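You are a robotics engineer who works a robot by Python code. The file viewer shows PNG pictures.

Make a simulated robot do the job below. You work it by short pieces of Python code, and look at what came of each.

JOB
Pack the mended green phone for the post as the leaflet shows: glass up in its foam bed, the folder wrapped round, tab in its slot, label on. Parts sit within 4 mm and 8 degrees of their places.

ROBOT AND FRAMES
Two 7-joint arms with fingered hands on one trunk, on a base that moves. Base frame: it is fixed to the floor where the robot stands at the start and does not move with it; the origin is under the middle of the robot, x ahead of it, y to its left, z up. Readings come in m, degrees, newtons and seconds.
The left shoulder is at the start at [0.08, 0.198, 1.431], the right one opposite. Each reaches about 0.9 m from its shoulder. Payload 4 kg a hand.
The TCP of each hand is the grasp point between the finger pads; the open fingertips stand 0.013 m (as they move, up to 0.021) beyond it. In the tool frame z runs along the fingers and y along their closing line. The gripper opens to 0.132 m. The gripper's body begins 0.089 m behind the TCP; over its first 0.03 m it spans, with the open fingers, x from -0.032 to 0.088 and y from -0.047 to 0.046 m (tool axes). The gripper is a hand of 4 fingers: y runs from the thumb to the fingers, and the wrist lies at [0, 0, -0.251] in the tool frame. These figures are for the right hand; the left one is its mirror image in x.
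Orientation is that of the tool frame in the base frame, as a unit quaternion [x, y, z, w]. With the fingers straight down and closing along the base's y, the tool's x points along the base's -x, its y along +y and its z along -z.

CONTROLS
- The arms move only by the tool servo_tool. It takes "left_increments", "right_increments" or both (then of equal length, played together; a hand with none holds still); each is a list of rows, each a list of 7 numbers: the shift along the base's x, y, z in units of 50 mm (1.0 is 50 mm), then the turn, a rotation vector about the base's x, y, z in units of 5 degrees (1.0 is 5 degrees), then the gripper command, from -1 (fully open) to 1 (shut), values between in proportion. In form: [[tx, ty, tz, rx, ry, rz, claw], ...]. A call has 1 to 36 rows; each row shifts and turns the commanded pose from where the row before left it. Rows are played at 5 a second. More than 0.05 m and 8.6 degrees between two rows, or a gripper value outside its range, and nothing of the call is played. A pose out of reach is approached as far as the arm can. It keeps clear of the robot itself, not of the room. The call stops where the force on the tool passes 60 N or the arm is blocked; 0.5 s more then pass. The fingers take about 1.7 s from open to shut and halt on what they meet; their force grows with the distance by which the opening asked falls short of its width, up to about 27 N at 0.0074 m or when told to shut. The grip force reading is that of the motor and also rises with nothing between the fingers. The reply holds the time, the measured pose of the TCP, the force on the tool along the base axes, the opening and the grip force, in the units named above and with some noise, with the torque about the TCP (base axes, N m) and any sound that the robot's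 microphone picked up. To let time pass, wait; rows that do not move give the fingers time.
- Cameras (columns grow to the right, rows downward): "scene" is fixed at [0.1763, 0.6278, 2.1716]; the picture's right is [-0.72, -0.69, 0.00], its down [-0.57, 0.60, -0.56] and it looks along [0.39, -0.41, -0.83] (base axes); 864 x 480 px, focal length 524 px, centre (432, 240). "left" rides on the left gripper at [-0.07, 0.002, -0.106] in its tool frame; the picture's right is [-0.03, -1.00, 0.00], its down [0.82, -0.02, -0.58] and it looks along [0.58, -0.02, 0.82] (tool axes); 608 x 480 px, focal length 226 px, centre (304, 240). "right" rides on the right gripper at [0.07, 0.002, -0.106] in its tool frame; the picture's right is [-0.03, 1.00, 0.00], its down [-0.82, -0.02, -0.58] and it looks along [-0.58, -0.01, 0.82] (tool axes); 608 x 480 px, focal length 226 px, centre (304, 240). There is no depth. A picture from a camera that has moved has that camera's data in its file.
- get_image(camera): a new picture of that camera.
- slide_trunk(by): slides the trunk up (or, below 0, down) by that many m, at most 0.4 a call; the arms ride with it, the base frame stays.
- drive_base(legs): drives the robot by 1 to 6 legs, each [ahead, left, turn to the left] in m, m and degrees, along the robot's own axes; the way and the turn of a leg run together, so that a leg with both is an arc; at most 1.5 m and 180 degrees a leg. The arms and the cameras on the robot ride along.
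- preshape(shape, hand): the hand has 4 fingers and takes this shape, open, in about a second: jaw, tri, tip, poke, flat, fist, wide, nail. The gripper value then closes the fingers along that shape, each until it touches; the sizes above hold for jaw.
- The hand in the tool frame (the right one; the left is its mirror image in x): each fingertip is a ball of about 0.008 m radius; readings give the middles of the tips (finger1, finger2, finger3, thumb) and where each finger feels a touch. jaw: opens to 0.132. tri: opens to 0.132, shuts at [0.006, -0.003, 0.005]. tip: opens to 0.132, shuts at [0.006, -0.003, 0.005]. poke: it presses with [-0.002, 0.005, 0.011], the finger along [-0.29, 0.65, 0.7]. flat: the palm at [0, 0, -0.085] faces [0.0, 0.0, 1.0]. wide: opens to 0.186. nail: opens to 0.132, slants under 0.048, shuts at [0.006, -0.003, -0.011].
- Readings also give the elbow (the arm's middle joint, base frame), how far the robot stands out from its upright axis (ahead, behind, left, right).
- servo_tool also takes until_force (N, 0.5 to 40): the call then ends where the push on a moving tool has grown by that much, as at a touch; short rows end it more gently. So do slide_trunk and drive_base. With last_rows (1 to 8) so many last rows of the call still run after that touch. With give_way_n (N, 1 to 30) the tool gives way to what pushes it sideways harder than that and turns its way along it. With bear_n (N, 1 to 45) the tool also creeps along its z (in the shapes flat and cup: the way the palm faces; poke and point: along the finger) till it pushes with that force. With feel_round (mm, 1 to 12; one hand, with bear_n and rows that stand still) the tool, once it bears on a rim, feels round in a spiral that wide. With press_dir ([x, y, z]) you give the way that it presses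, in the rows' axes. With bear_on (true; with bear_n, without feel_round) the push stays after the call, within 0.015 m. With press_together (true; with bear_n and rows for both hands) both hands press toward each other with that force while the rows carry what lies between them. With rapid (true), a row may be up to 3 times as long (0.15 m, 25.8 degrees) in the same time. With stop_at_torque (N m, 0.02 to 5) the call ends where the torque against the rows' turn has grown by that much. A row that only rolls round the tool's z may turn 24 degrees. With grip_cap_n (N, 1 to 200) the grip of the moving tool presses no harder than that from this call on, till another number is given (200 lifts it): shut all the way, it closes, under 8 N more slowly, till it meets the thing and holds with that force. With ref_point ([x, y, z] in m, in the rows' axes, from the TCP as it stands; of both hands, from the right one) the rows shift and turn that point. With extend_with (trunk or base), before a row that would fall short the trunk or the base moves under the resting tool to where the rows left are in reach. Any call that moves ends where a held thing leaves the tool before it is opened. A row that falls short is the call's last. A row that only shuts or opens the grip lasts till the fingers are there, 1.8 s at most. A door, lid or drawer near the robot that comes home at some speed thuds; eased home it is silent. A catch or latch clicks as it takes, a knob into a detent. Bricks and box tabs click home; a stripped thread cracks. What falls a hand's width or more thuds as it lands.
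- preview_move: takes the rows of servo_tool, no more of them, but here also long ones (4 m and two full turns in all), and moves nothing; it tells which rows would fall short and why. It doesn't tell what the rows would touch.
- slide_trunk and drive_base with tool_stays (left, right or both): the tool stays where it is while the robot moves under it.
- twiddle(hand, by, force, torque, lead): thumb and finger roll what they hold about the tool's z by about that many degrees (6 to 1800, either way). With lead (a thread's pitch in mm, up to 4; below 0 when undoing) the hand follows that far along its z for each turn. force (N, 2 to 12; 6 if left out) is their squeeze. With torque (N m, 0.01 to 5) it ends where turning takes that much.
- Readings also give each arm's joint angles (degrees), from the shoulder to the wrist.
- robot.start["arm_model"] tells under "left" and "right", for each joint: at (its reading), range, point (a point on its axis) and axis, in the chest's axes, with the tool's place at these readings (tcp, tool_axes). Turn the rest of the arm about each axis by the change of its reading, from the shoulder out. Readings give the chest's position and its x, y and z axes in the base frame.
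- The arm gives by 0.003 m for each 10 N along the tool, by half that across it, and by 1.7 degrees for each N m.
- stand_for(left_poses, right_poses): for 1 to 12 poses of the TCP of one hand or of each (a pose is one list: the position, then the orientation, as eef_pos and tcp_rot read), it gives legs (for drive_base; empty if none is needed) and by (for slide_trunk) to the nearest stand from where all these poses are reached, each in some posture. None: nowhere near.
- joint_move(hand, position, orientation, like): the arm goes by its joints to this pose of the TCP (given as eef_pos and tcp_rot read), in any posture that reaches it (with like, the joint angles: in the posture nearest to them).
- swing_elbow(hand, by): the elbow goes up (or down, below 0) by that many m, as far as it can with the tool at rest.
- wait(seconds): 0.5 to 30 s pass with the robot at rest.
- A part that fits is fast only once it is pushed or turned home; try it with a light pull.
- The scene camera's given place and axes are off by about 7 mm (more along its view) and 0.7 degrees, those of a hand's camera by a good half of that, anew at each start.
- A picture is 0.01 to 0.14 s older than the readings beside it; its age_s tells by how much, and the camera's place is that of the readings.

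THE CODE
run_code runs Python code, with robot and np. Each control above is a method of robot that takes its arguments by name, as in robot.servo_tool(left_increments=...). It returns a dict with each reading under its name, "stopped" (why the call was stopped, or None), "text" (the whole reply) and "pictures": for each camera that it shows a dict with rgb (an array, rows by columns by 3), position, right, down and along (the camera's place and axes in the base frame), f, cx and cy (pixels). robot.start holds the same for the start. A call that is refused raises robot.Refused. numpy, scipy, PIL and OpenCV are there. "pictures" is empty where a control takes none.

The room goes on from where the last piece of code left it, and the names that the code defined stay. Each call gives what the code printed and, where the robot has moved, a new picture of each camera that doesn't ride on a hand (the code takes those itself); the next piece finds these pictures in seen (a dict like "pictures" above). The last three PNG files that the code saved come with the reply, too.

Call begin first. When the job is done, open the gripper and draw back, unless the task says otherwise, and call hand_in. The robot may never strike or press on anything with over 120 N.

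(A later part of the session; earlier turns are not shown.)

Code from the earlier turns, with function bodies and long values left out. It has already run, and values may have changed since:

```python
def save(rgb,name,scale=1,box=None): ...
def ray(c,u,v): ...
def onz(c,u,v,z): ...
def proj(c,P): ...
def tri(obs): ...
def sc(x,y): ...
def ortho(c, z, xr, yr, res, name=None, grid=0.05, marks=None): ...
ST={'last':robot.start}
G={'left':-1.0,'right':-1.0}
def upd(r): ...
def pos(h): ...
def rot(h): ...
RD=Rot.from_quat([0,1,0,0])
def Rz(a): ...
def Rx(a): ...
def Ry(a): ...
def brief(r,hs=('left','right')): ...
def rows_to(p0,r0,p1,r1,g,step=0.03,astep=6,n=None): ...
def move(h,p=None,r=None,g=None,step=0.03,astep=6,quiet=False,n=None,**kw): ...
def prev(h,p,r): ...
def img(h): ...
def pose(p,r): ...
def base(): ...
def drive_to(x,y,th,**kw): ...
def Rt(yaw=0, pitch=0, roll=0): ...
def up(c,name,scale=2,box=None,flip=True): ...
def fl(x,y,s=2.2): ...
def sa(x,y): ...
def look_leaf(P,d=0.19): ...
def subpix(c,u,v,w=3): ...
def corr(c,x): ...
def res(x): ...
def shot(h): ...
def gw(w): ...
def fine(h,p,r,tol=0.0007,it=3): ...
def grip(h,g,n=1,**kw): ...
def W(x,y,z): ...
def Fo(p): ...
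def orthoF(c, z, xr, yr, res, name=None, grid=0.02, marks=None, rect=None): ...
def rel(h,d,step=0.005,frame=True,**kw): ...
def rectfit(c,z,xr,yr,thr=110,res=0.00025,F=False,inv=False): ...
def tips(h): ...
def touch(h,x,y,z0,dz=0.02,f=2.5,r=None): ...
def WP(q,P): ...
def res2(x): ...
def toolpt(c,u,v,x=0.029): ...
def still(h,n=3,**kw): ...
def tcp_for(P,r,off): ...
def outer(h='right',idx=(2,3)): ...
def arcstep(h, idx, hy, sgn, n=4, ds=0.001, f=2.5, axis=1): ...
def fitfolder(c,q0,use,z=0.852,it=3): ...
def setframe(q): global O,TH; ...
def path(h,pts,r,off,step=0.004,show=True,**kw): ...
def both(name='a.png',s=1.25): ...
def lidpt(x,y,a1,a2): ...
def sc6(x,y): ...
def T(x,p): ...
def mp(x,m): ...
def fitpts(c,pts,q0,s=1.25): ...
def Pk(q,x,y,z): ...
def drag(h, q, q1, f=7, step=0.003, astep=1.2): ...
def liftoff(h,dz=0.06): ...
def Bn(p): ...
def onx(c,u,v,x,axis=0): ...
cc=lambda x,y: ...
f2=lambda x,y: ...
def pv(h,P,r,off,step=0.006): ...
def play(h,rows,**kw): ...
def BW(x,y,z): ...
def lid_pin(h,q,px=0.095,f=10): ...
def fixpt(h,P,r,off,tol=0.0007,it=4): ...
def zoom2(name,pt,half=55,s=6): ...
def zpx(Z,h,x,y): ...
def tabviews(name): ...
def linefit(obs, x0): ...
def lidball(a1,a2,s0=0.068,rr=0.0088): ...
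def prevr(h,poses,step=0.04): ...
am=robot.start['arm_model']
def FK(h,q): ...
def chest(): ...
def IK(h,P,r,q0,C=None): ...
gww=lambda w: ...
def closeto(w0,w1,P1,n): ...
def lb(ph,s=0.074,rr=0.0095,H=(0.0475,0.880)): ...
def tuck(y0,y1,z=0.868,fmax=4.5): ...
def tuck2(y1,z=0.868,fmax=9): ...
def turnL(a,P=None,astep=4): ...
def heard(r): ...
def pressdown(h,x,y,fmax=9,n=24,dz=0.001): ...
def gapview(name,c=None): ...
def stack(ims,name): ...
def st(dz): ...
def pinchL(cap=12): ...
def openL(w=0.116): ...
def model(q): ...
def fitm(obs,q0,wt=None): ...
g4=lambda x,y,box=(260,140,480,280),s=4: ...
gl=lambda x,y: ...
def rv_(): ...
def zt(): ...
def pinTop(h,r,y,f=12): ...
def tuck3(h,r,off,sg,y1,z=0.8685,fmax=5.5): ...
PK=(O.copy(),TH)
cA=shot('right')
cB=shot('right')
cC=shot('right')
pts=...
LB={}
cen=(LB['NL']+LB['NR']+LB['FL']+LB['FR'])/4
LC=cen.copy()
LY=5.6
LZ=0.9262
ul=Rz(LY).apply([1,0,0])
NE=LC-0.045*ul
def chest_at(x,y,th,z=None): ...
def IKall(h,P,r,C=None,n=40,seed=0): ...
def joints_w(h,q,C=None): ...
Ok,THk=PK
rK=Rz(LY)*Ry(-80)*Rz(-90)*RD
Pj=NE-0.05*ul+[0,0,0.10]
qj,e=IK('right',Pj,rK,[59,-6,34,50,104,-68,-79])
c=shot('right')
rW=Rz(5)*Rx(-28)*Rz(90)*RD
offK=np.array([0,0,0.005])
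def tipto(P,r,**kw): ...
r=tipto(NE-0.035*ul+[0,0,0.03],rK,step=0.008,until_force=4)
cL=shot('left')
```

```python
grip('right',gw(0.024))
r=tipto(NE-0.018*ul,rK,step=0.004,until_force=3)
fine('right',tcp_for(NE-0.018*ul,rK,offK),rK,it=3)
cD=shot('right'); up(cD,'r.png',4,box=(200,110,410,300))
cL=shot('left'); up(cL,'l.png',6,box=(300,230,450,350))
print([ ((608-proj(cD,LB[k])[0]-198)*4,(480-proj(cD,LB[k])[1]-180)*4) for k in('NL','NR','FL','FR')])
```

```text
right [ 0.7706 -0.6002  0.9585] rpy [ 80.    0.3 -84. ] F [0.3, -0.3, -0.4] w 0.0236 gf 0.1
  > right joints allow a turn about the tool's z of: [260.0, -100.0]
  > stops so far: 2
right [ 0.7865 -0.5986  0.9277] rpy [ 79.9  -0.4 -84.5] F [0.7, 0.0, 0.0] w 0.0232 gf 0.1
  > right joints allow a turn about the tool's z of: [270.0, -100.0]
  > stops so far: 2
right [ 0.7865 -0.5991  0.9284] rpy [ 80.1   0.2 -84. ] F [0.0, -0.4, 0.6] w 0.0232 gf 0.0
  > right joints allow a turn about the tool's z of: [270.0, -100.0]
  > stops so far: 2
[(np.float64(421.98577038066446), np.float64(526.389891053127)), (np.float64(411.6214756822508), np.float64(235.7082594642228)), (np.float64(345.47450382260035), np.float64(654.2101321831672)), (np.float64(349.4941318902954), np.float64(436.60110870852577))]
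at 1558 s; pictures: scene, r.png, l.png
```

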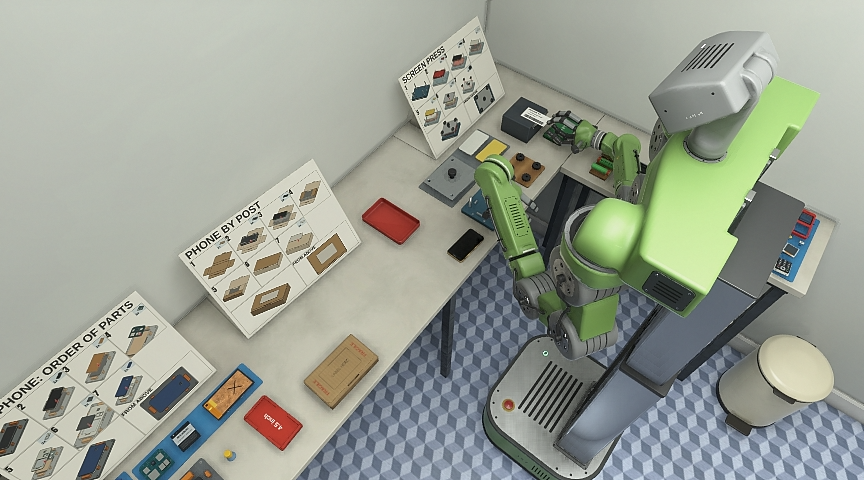

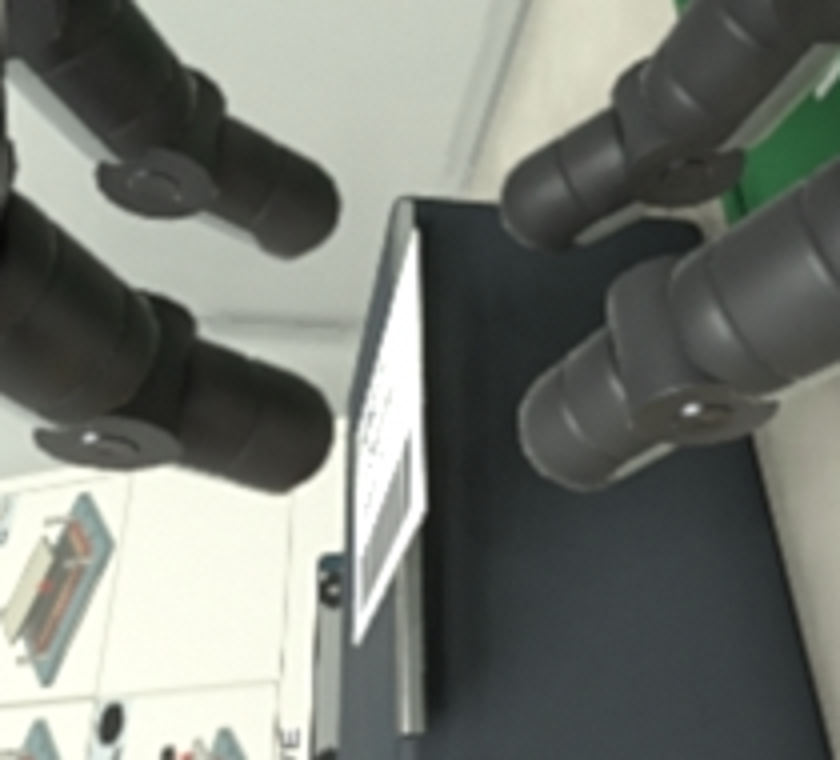

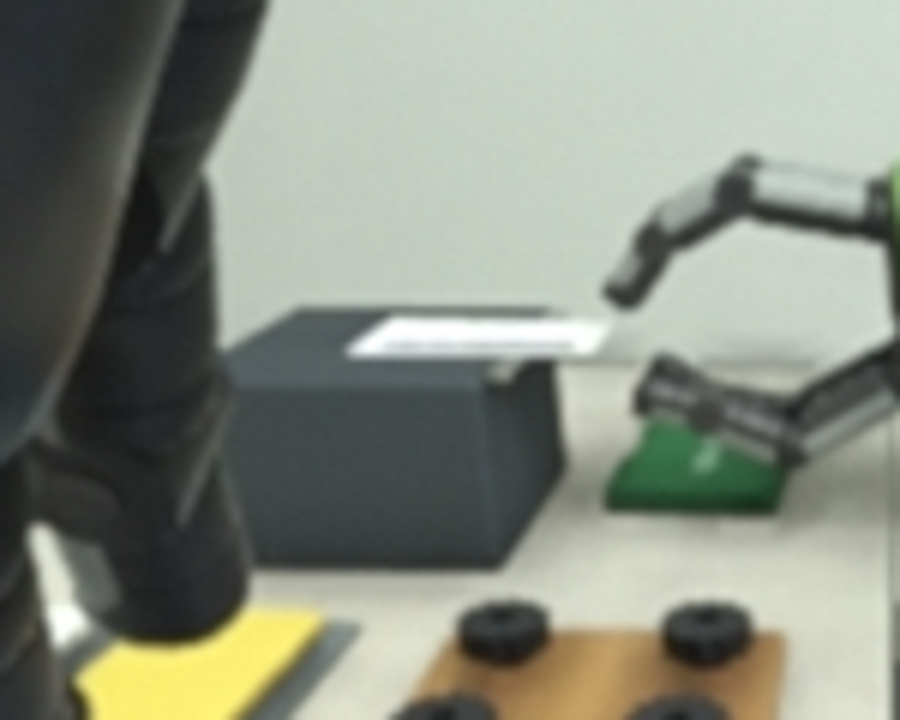

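```python
gD=lambda x,y:(410-x/4,300-y/4)
for k,p in(('NL',(427,513)),('NR',(416,227)),('FL',(356,645))):
    P,e=tri([(c,*f2(*q_)) for c,q_ in zip((cA,cB,cC),pts[k])]+[(cD,*gD(*p))]); print(k,P,e, onz(cD,*gD(*p),0.9258))
vl=Rz(LY).apply([0,1,0])
Pg=NE+0.010*ul-0.0007*vl; Pg[2]=0.9262
r=tipto(Pg,rK,step=0.002,until_force=2.5)
fine('right',tcp_for(Pg,rK,offK),rK,it=3)
print(pos('right')+rot('right').apply(offK),Pg)
cD=shot('right'); up(cD,'r.png',4,box=(200,110,410,300))
cL=shot('left'); up(cL,'l.png',6,box=(300,230,450,350))
```

```text
NL [ 0.8078 -0.5726  0.9256] [1.1, 0.9, 0.9, 2.6] [ 0.8041 -0.5732  0.9258]
NR [ 0.8129 -0.6228  0.9261] [0.3, 2.1, 1.0, 1.8] [ 0.812  -0.6236  0.9258]
FL [ 0.8977 -0.5637  0.9265] [1.2, 0.5, 0.8, 2.4] [ 0.8922 -0.5646  0.9258]
right [ 0.8168 -0.5987  0.9258] rpy [ 79.8  -0.1 -84.6] F [0.5, -0.2, 0.1] w 0.0232 gf 0.0
  > right joints allow a turn about the tool's z of: [270.0, -90.0]
  > stops so far: 2
right [ 0.8148 -0.5981  0.9283] rpy [ 79.9  -0.2 -84.1] F [0.4, -0.7, 0.3] w 0.0232 gf 0.0
  > right joints allow a turn about the tool's z of: [270.0, -90.0]
  > stops so far: 2
[ 0.8197 -0.5976  0.9274] [ 0.8201 -0.597   0.9262]
at 1563 s; pictures: scene, r.png, l.png
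```

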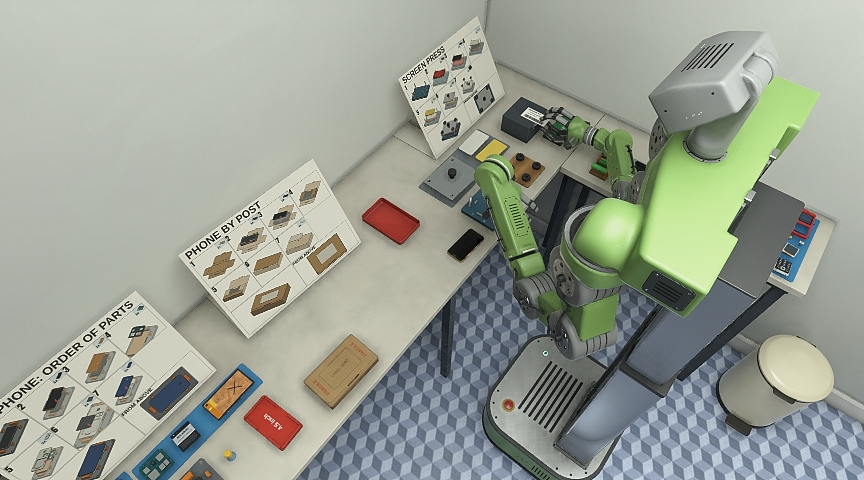

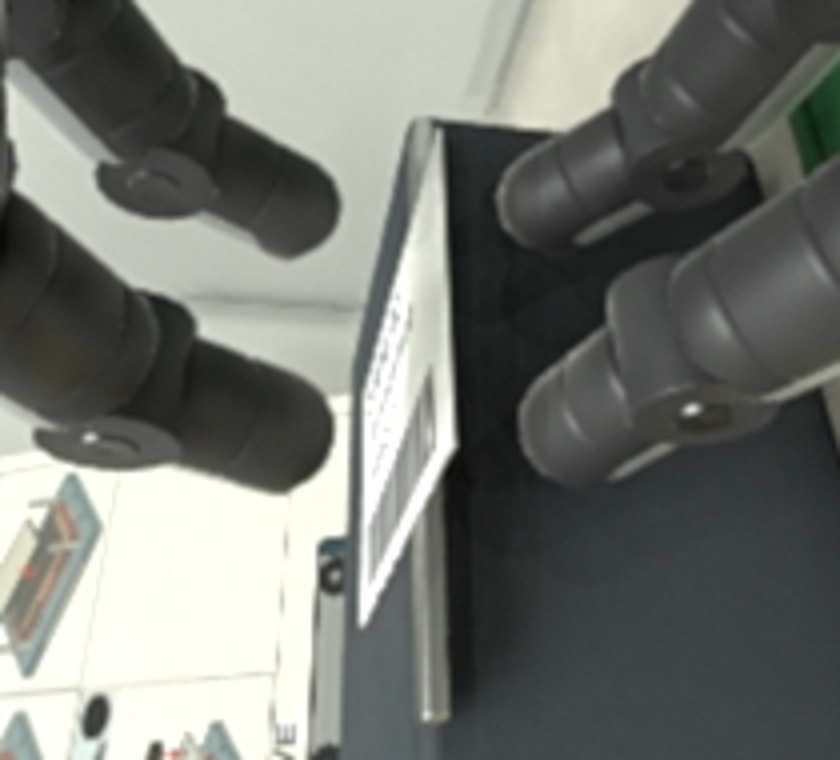

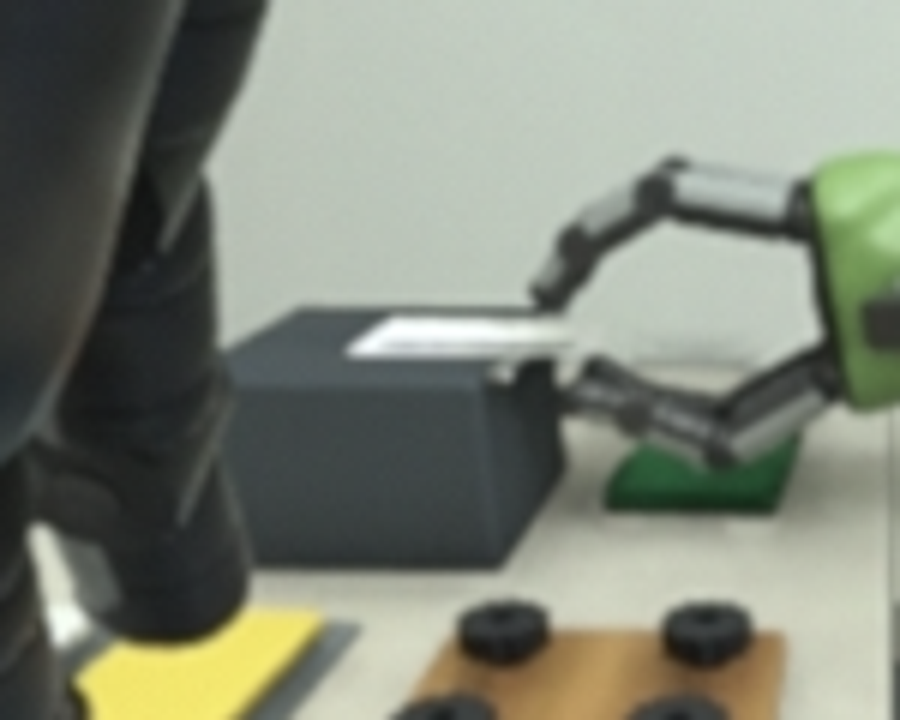

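```python
import inspect
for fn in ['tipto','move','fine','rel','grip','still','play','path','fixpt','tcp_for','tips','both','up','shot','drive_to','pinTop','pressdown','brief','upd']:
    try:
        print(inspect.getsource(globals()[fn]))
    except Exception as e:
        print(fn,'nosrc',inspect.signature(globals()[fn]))
print(pos,G)
both('x.png')
```

```text
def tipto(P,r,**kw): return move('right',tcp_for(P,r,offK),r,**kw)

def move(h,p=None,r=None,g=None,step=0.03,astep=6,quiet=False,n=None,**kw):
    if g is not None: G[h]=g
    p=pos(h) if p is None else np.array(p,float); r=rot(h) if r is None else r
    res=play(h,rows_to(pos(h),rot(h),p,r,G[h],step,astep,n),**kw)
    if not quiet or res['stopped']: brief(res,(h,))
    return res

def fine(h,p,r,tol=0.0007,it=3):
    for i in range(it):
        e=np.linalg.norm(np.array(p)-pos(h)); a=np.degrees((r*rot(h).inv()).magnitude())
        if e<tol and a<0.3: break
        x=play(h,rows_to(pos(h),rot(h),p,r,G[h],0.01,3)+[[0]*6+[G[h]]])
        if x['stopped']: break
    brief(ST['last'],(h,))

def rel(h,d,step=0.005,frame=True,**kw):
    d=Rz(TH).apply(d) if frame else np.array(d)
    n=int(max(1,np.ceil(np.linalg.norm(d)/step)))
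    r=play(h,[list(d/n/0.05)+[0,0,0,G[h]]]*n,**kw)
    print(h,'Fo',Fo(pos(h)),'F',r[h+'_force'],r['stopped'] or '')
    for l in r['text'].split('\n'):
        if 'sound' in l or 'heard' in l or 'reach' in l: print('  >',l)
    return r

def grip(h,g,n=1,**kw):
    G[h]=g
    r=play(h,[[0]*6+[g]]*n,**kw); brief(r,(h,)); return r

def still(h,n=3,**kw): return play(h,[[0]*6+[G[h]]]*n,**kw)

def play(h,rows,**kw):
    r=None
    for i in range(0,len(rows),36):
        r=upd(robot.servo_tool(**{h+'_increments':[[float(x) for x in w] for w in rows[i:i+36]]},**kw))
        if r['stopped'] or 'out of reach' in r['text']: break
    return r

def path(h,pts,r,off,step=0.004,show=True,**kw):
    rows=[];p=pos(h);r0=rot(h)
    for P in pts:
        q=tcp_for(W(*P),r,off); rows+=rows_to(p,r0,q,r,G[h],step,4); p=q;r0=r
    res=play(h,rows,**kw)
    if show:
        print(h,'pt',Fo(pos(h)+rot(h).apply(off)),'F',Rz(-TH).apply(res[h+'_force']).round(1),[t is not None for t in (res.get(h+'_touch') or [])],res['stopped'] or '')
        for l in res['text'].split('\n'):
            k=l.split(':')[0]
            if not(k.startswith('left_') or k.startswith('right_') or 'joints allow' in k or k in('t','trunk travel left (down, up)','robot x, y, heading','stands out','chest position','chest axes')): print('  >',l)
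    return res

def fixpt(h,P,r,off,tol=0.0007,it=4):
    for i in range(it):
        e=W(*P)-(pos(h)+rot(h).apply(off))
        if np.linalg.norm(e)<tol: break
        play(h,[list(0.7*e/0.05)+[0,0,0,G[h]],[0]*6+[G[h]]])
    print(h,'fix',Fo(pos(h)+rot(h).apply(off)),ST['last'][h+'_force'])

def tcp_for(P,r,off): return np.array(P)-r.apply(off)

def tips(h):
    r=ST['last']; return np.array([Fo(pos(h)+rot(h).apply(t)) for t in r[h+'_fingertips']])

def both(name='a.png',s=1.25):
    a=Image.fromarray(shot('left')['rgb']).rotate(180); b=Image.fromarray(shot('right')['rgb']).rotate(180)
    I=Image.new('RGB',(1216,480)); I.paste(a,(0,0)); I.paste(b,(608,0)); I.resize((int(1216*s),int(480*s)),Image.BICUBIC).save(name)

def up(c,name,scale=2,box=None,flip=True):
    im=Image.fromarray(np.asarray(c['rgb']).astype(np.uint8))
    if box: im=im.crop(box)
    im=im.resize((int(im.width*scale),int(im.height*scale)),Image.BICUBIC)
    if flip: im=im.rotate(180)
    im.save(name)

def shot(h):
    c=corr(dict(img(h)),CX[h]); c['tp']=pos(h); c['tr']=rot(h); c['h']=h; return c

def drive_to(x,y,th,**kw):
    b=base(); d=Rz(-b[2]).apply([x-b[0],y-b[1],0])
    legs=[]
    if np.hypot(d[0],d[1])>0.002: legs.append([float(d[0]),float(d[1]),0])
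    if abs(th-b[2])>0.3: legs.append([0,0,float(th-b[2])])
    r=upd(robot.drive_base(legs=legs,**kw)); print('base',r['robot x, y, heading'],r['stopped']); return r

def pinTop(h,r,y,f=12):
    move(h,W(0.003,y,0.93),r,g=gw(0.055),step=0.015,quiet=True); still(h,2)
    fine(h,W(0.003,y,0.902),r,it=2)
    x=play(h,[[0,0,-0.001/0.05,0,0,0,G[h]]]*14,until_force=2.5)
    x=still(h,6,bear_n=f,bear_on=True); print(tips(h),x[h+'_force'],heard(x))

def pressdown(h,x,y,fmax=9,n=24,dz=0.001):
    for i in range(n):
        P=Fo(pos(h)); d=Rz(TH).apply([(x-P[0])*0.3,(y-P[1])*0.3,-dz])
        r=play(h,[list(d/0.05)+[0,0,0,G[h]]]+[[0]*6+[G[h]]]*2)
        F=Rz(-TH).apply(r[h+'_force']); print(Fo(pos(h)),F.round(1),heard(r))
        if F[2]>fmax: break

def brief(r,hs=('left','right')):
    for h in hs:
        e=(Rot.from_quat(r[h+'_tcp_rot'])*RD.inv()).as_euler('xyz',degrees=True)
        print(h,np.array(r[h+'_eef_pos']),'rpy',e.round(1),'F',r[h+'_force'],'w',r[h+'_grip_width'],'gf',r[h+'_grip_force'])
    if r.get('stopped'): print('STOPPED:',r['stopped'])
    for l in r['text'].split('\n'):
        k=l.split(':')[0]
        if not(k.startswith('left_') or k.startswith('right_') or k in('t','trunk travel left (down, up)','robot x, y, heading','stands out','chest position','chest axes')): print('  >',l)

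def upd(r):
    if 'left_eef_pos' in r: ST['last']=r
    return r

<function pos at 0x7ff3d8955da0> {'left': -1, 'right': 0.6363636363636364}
at 1563 s; pictures: x.png
```

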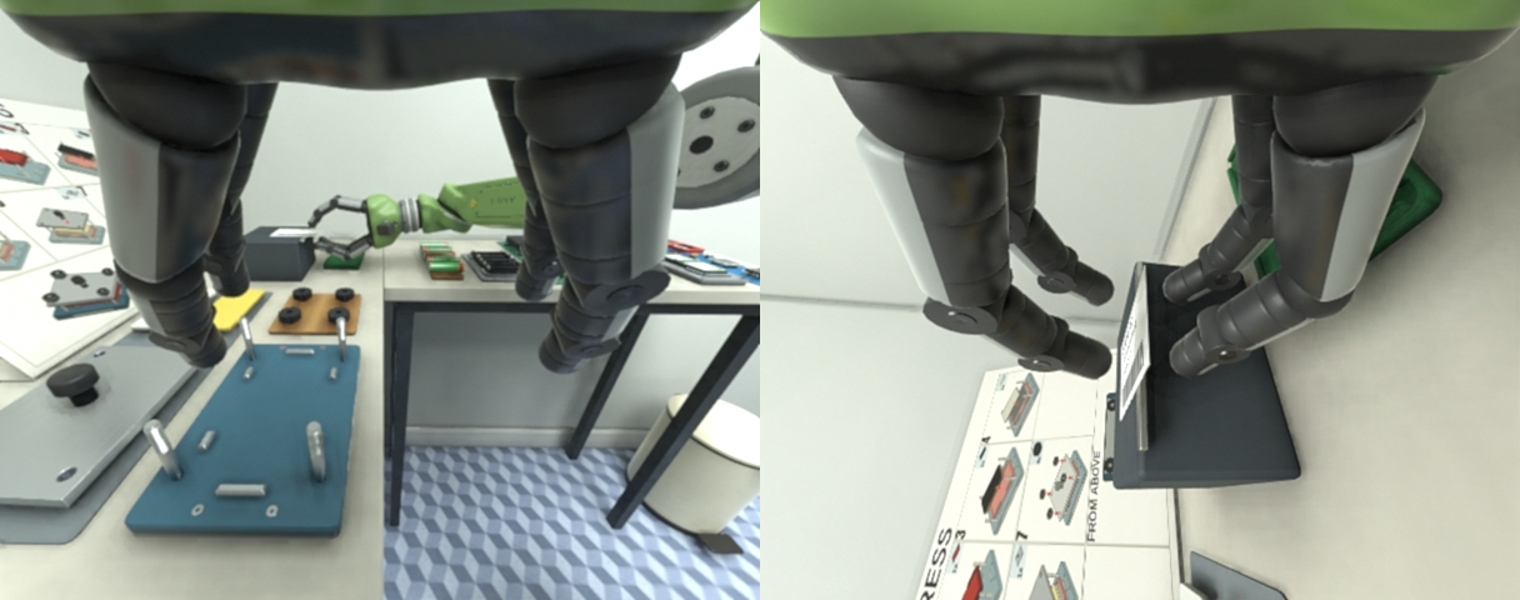

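```python
r=ST['last']
print(np.array([pos('right')+rot('right').apply(t) for t in r['right_fingertips']]).round(4))
print(NE,ul,vl, pos('right')+rot('right').apply(offK))
c=shot('right'); up(c,'a.png',6,(240,150,380,320))
c=shot('left'); up(c,'b.png',8,(290,250,420,340))
```

```text
[[ 0.8209 -0.5794  0.9472]
 [ 0.8253 -0.6149  0.9473]
 [ 0.8184 -0.6159  0.9079]
 [ 0.8155 -0.5788  0.907 ]]
[ 0.8101 -0.5973  0.9262] [0.9952 0.0976 0.    ] [-0.0976  0.9952  0.    ] [ 0.8197 -0.5976  0.9274]
at 1563 s; pictures: a.png, b.png
```

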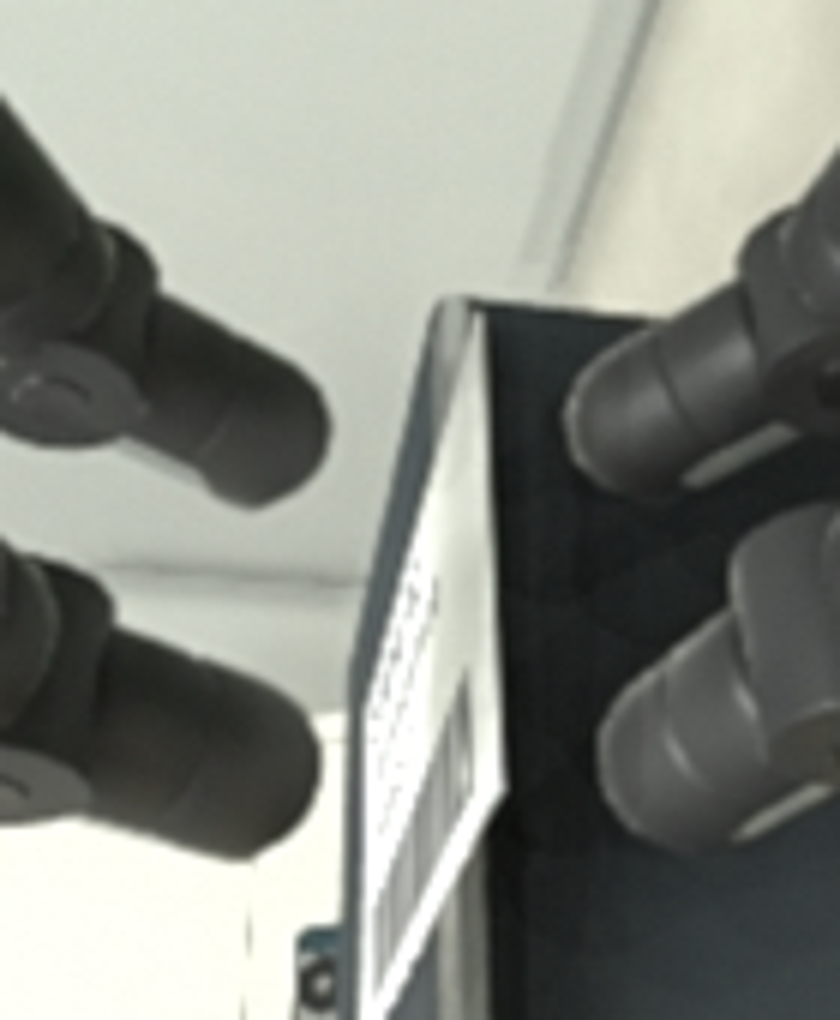

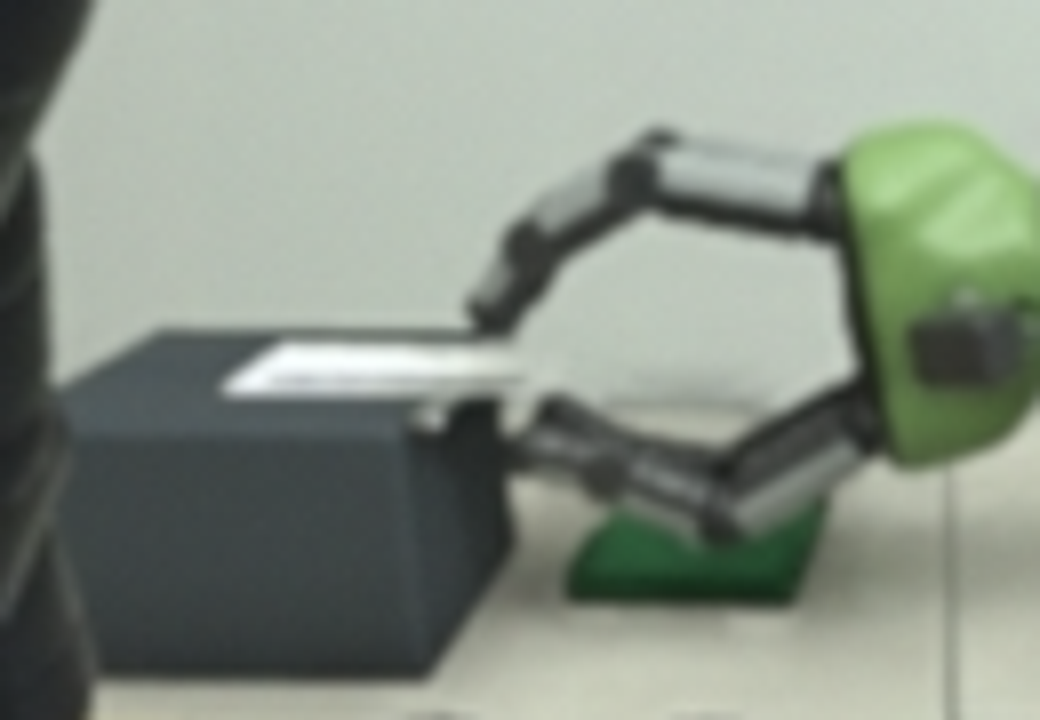

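```python
P=pos('right')+rot('right').apply(offK)
tgt=P+np.array([0,0,-0.0012])+ul*0.001
play('right',[list((tgt-P)/0.05)+[0,0,0,G['right']]]+[[0]*6+[G['right']]]*2)
print(pos('right')+rot('right').apply(offK))
r=grip('right',gw(0.012),n=3,grip_cap_n=8)
print(np.array([pos('right')+rot('right').apply(t) for t in r['right_fingertips']]).round(4), r['right_touch'])
c=shot('right'); up(c,'a.png',6,(240,150,380,320))
c=shot('left'); up(c,'b.png',8,(290,250,420,340))
```

```text
[ 0.8197 -0.5978  0.9261]
right [ 0.8148 -0.5982  0.9269] rpy [ 79.8  -0.4 -84. ] F [-0.1, -0.4, 0.5] w 0.0115 gf 0.1
  > right joints allow a turn about the tool's z of: [270.0, -90.0]
  > stops so far: 2
Traceback (most recent call last):
  File "code175", line 6, in <module>
    print(np.array([pos('right')+rot('right').apply(t) for t in r['right_fingertips']]).round(4), r['right_touch'])
                                                                                                  ~^^^^^^^^^^^^^^^
KeyError: 'right_touch'
at 1565 s; pictures: scene
```

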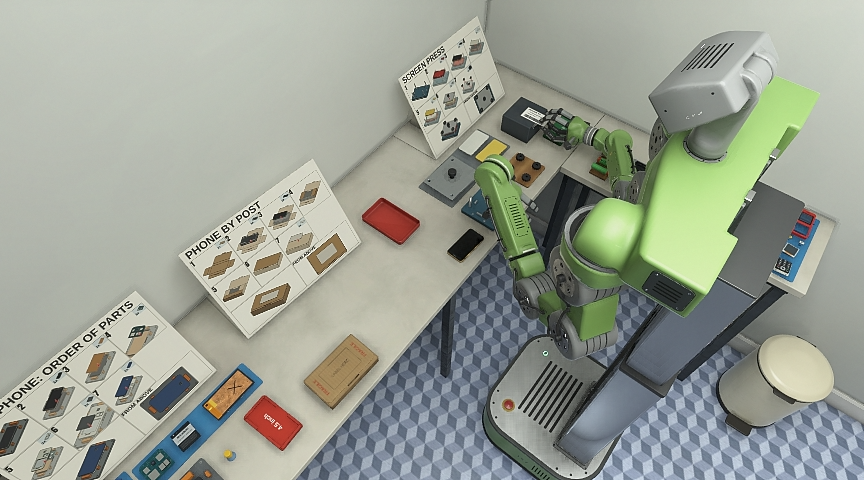

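```python
def tw(h): return np.array([pos(h)+rot(h).apply(t) for t in ST['last'][h+'_fingertips']]).round(4)
print(tw('right'), ST['last'].get('right_touch'))
c=shot('right'); up(c,'a.png',6,(240,150,380,320))
c=shot('left'); up(c,'b.png',8,(290,250,420,340))
```

```text
[[ 0.821  -0.5796  0.9403]
 [ 0.8239 -0.6157  0.9405]
 [ 0.8192 -0.6163  0.9121]
 [ 0.8161 -0.5785  0.9121]] None
at 1565 s; pictures: a.png, b.png
```

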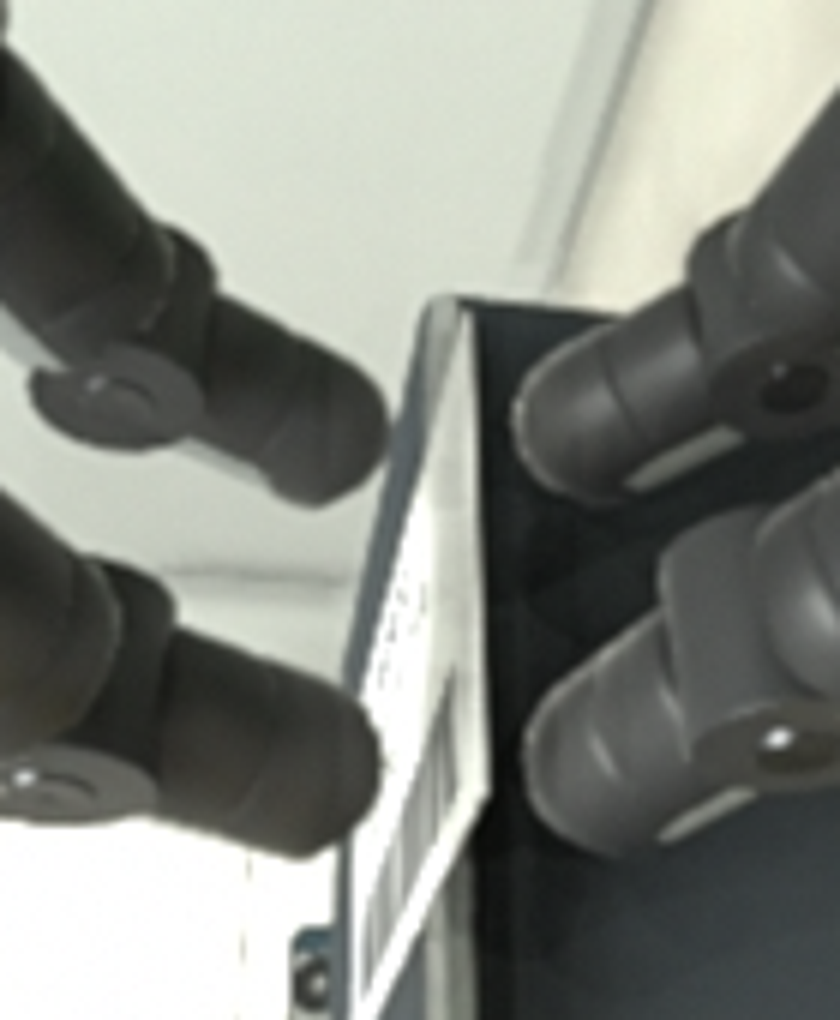

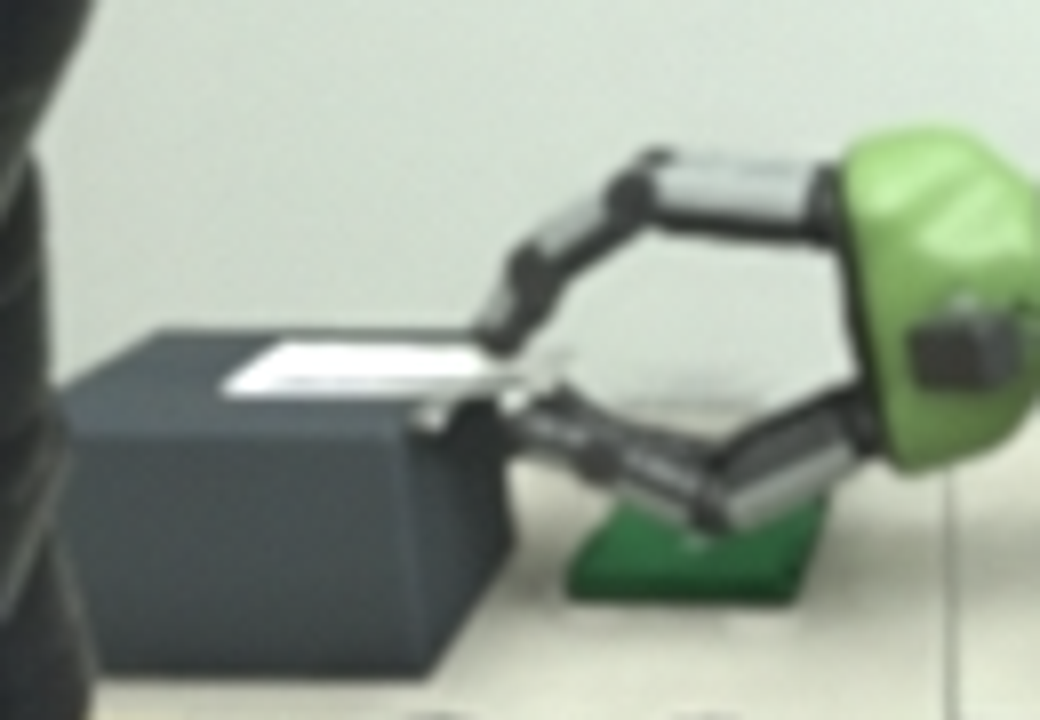

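```python
r=grip('right',gw(0.005),n=3,grip_cap_n=8)
r=grip('right',1,n=4,grip_cap_n=8)
print(tw('right'), ST['last'].get('right_touch'))
c=shot('right'); up(c,'a.png',6,(240,150,380,320))
c=shot('left'); up(c,'b.png',8,(290,250,420,340))
```

```text
right [ 0.8148 -0.5983  0.9268] rpy [ 79.8  -0.4 -84. ] F [1.3, 0.1, -0.7] w 0.0044 gf 0.0
  > right joints allow a turn about the tool's z of: [270.0, -90.0]
  > stops so far: 2
right [ 0.816  -0.5978  0.9255] rpy [ 80.   -0.4 -84. ] F [0.1, -0.3, -0.5] w 0.0 gf 8.0
  > right joints allow a turn about the tool's z of: [270.0, -90.0]
  > stops so far: 2
[[ 0.8199 -0.5797  0.9306]
 [ 0.8237 -0.6145  0.9307]
 [ 0.8216 -0.6151  0.9185]
 [ 0.8185 -0.5794  0.9188]] [[0.0176, 0.0005, 0.006], [-0.0183, 0.0009, 0.0058], [-0.0172, 0.0, 0.0039], [0.017, 0.0, 0.0045]]
at 1568 s; pictures: scene, a.png, b.png
```

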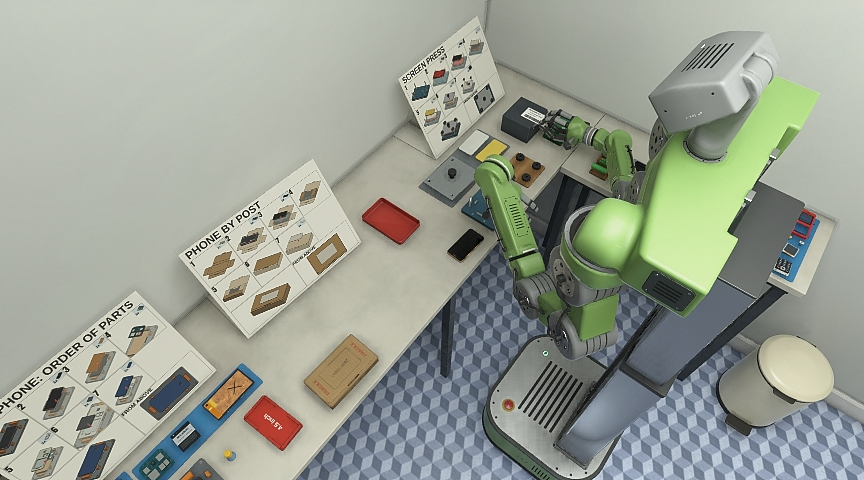

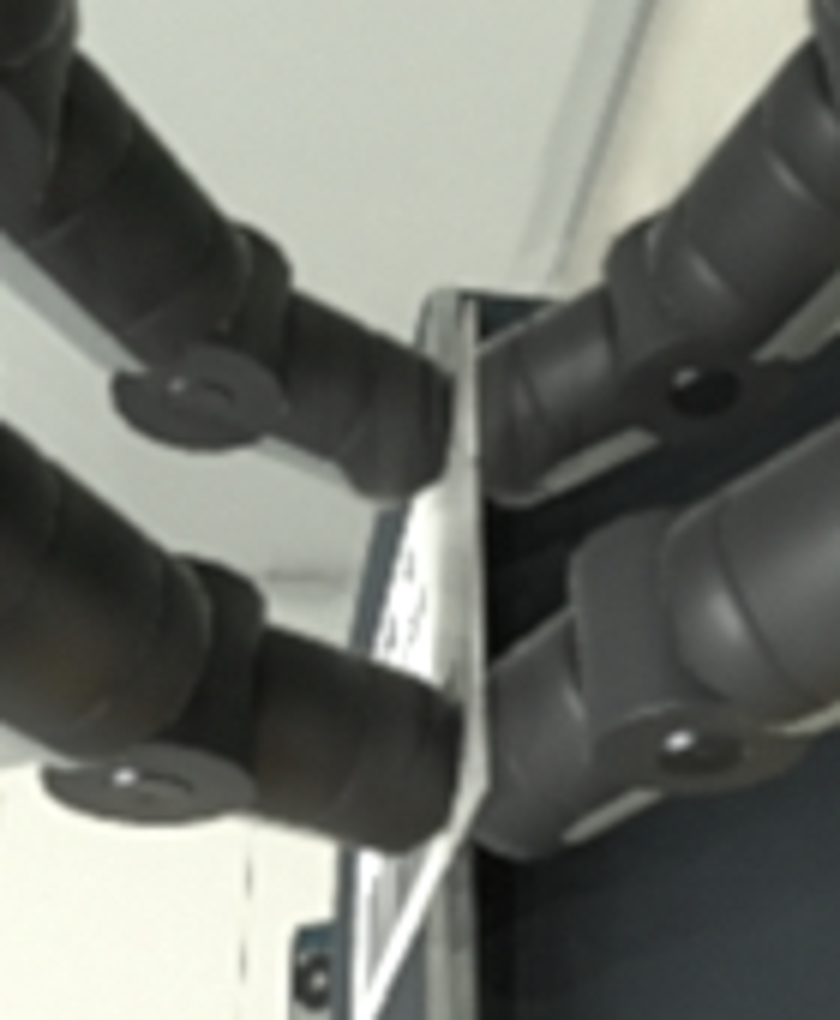

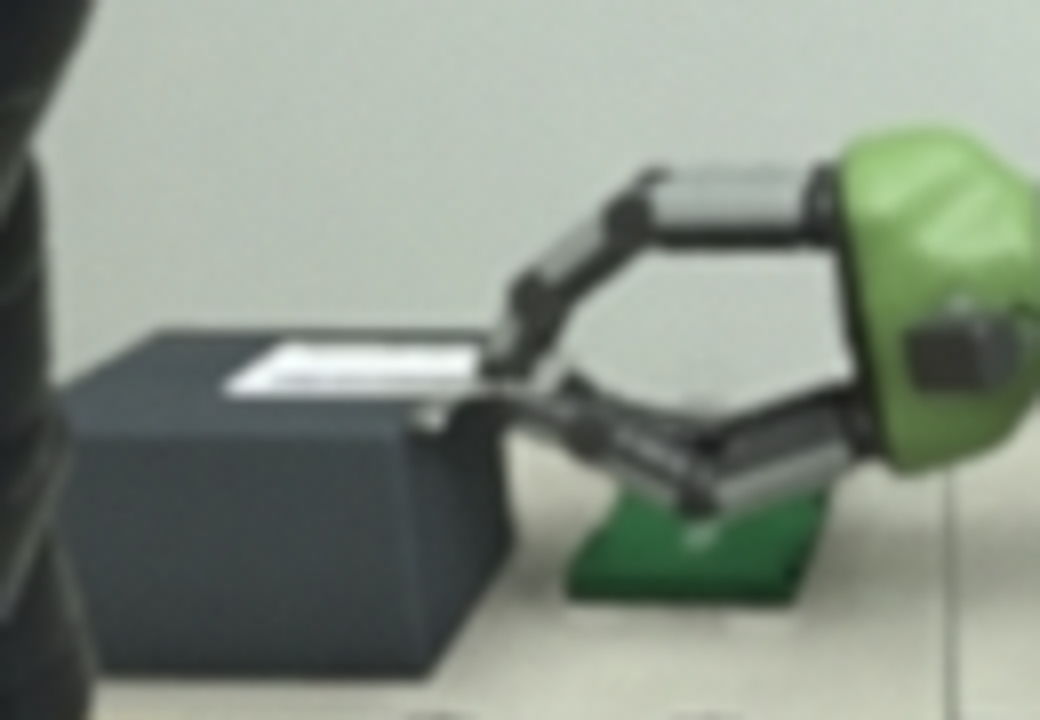

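```python
for i in range(5):
    r=play('right',[[0,0,0.002/0.05,0,0,0,1]]+[[0]*6+[1]]*3)
    print(pos('right').round(4),r['right_force'],r['right_grip_width'],r['right_grip_force'],r.get('right_touch'),heard(r),r['stopped'])
    if np.linalg.norm(r['right_force'])>4 or r['stopped']: break
c=shot('right'); up(c,'a.png',5,(220,110,400,340))
c=shot('left'); up(c,'b.png',8,(290,250,420,340))
```

```text
[ 0.8165 -0.5974  0.9283] [-0.4, 0.3, 0.5] 0.0 7.8 [[0.0185, 0.0007, 0.0051], [-0.0181, -0.0001, 0.0056], [-0.0174, 0.0002, 0.0038], [0.0183, 0.0002, 0.0046]] [] None
[ 0.8162 -0.5973  0.9298] [-0.1, -0.1, -0.6] 0.0 8.3 [[0.0177, 0.0016, 0.0054], [-0.0178, -0.0002, 0.0049], [-0.0177, 0.0005, 0.0043], [0.0174, 0.0002, 0.0033]] [] None
[ 0.8166 -0.5974  0.9325] [0.0, 0.3, -0.3] 0.0 8.1 [[0.018, 0.0008, 0.0057], [-0.017, -0.0004, 0.0057], [-0.0189, -0.0001, 0.0039], [0.0176, 0.0, 0.0033]] [] None
[ 0.8158 -0.5965  0.9346] [-0.5, -0.1, -0.6] 0.0 7.7 [[0.0179, 0.0011, 0.0053], [-0.0182, 0.0003, 0.0059], [-0.0183, 0.0006, 0.0039], [0.0184, 0.0001, 0.0042]] [] None
[ 0.8156 -0.5969  0.936 ] [1.3, -1.1, 0.2] 0.0 8.0 [[0.0184, 0.0012, 0.0045], [-0.0184, -0.0006, 0.005], [-0.0184, 0.0001, 0.0037], [0.0184, -0.0002, 0.0041]] [] None
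at 1572 s; pictures: scene, a.png, b.png
```

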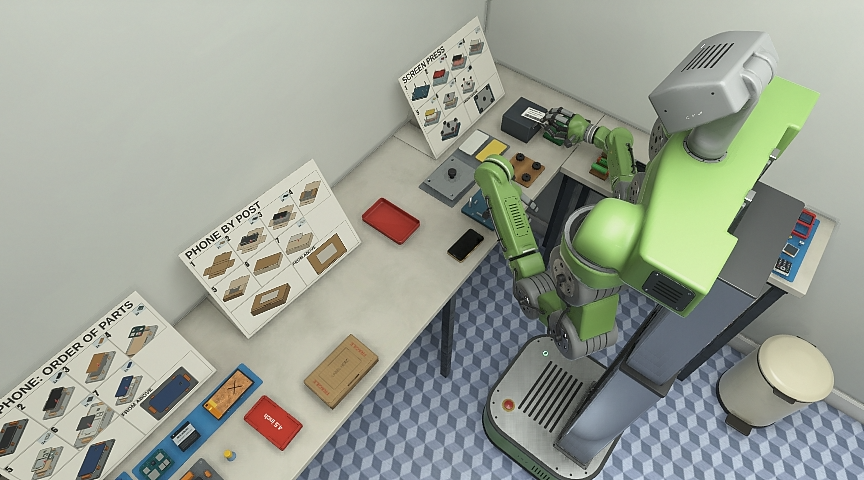

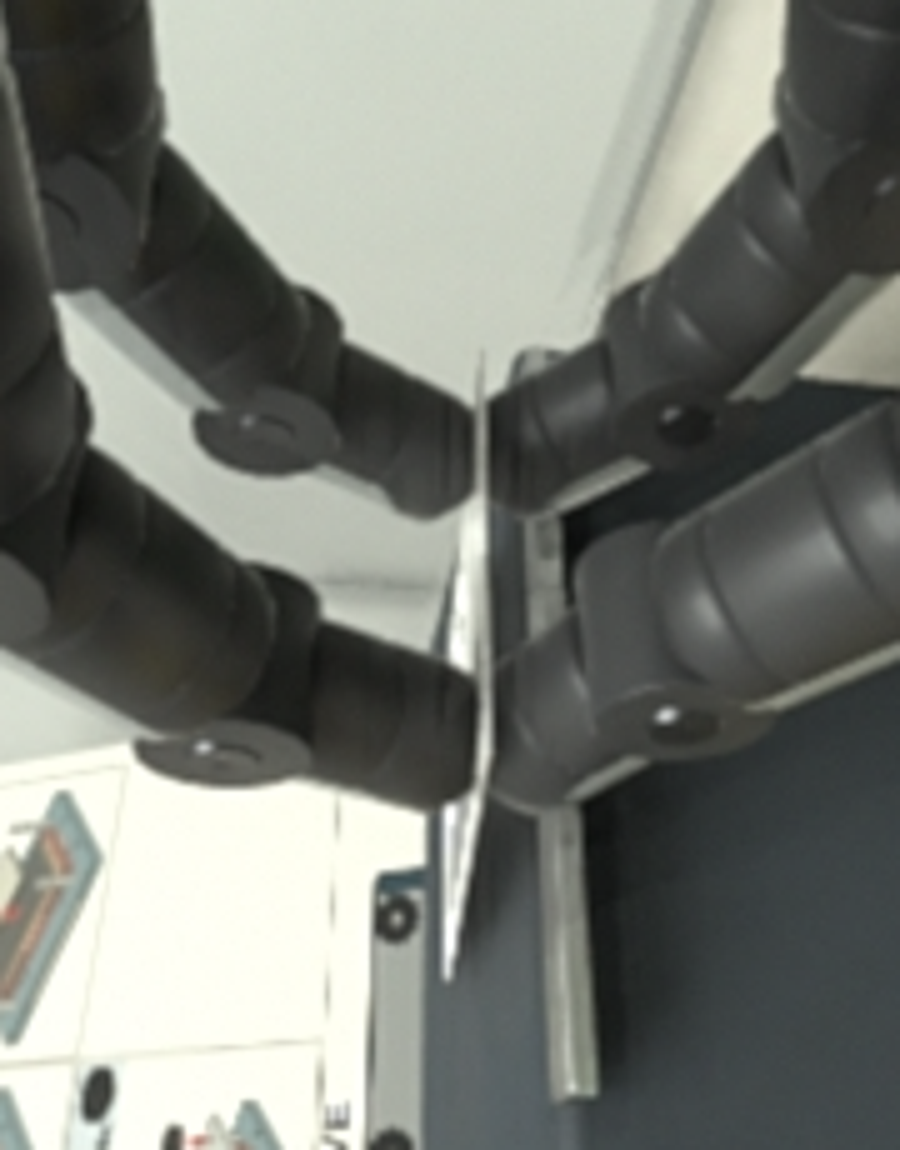

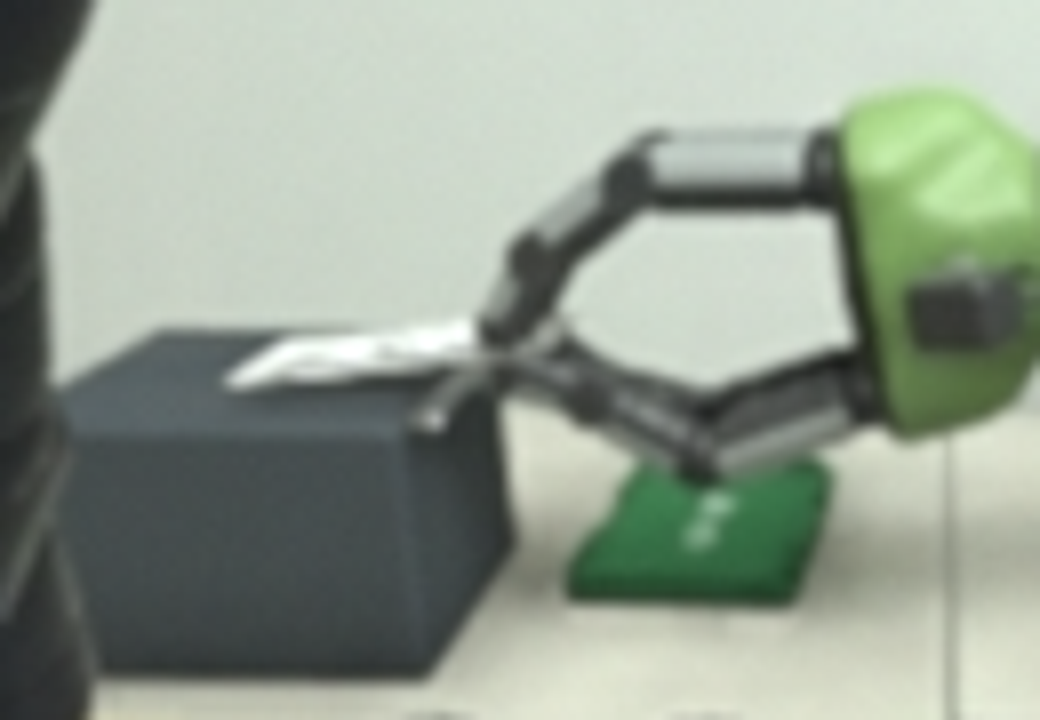

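```python
r=play('right',[[0,0,0.003/0.05,0,0,0,1]]*10+[[0]*6+[1]]*3)
print(pos('right').round(4),r['right_force'],r['right_grip_width'],r['right_grip_force'],r.get('right_touch'),heard(r),r['stopped'])
c=shot('right'); up(c,'a.png',5,(220,110,400,340))
c=shot('left'); up(c,'b.png',8,(290,260,420,350))
```

```text
[ 0.8162 -0.5982  0.9647] [-0.6, -0.4, 0.2] 0.0 8.2 [[0.0178, 0.0017, 0.0055], [-0.0184, -0.0001, 0.0052], [-0.0178, 0.0001, 0.0046], [0.0183, -0.0003, 0.0049]] [] None
at 1575 s; pictures: scene, a.png, b.png
```

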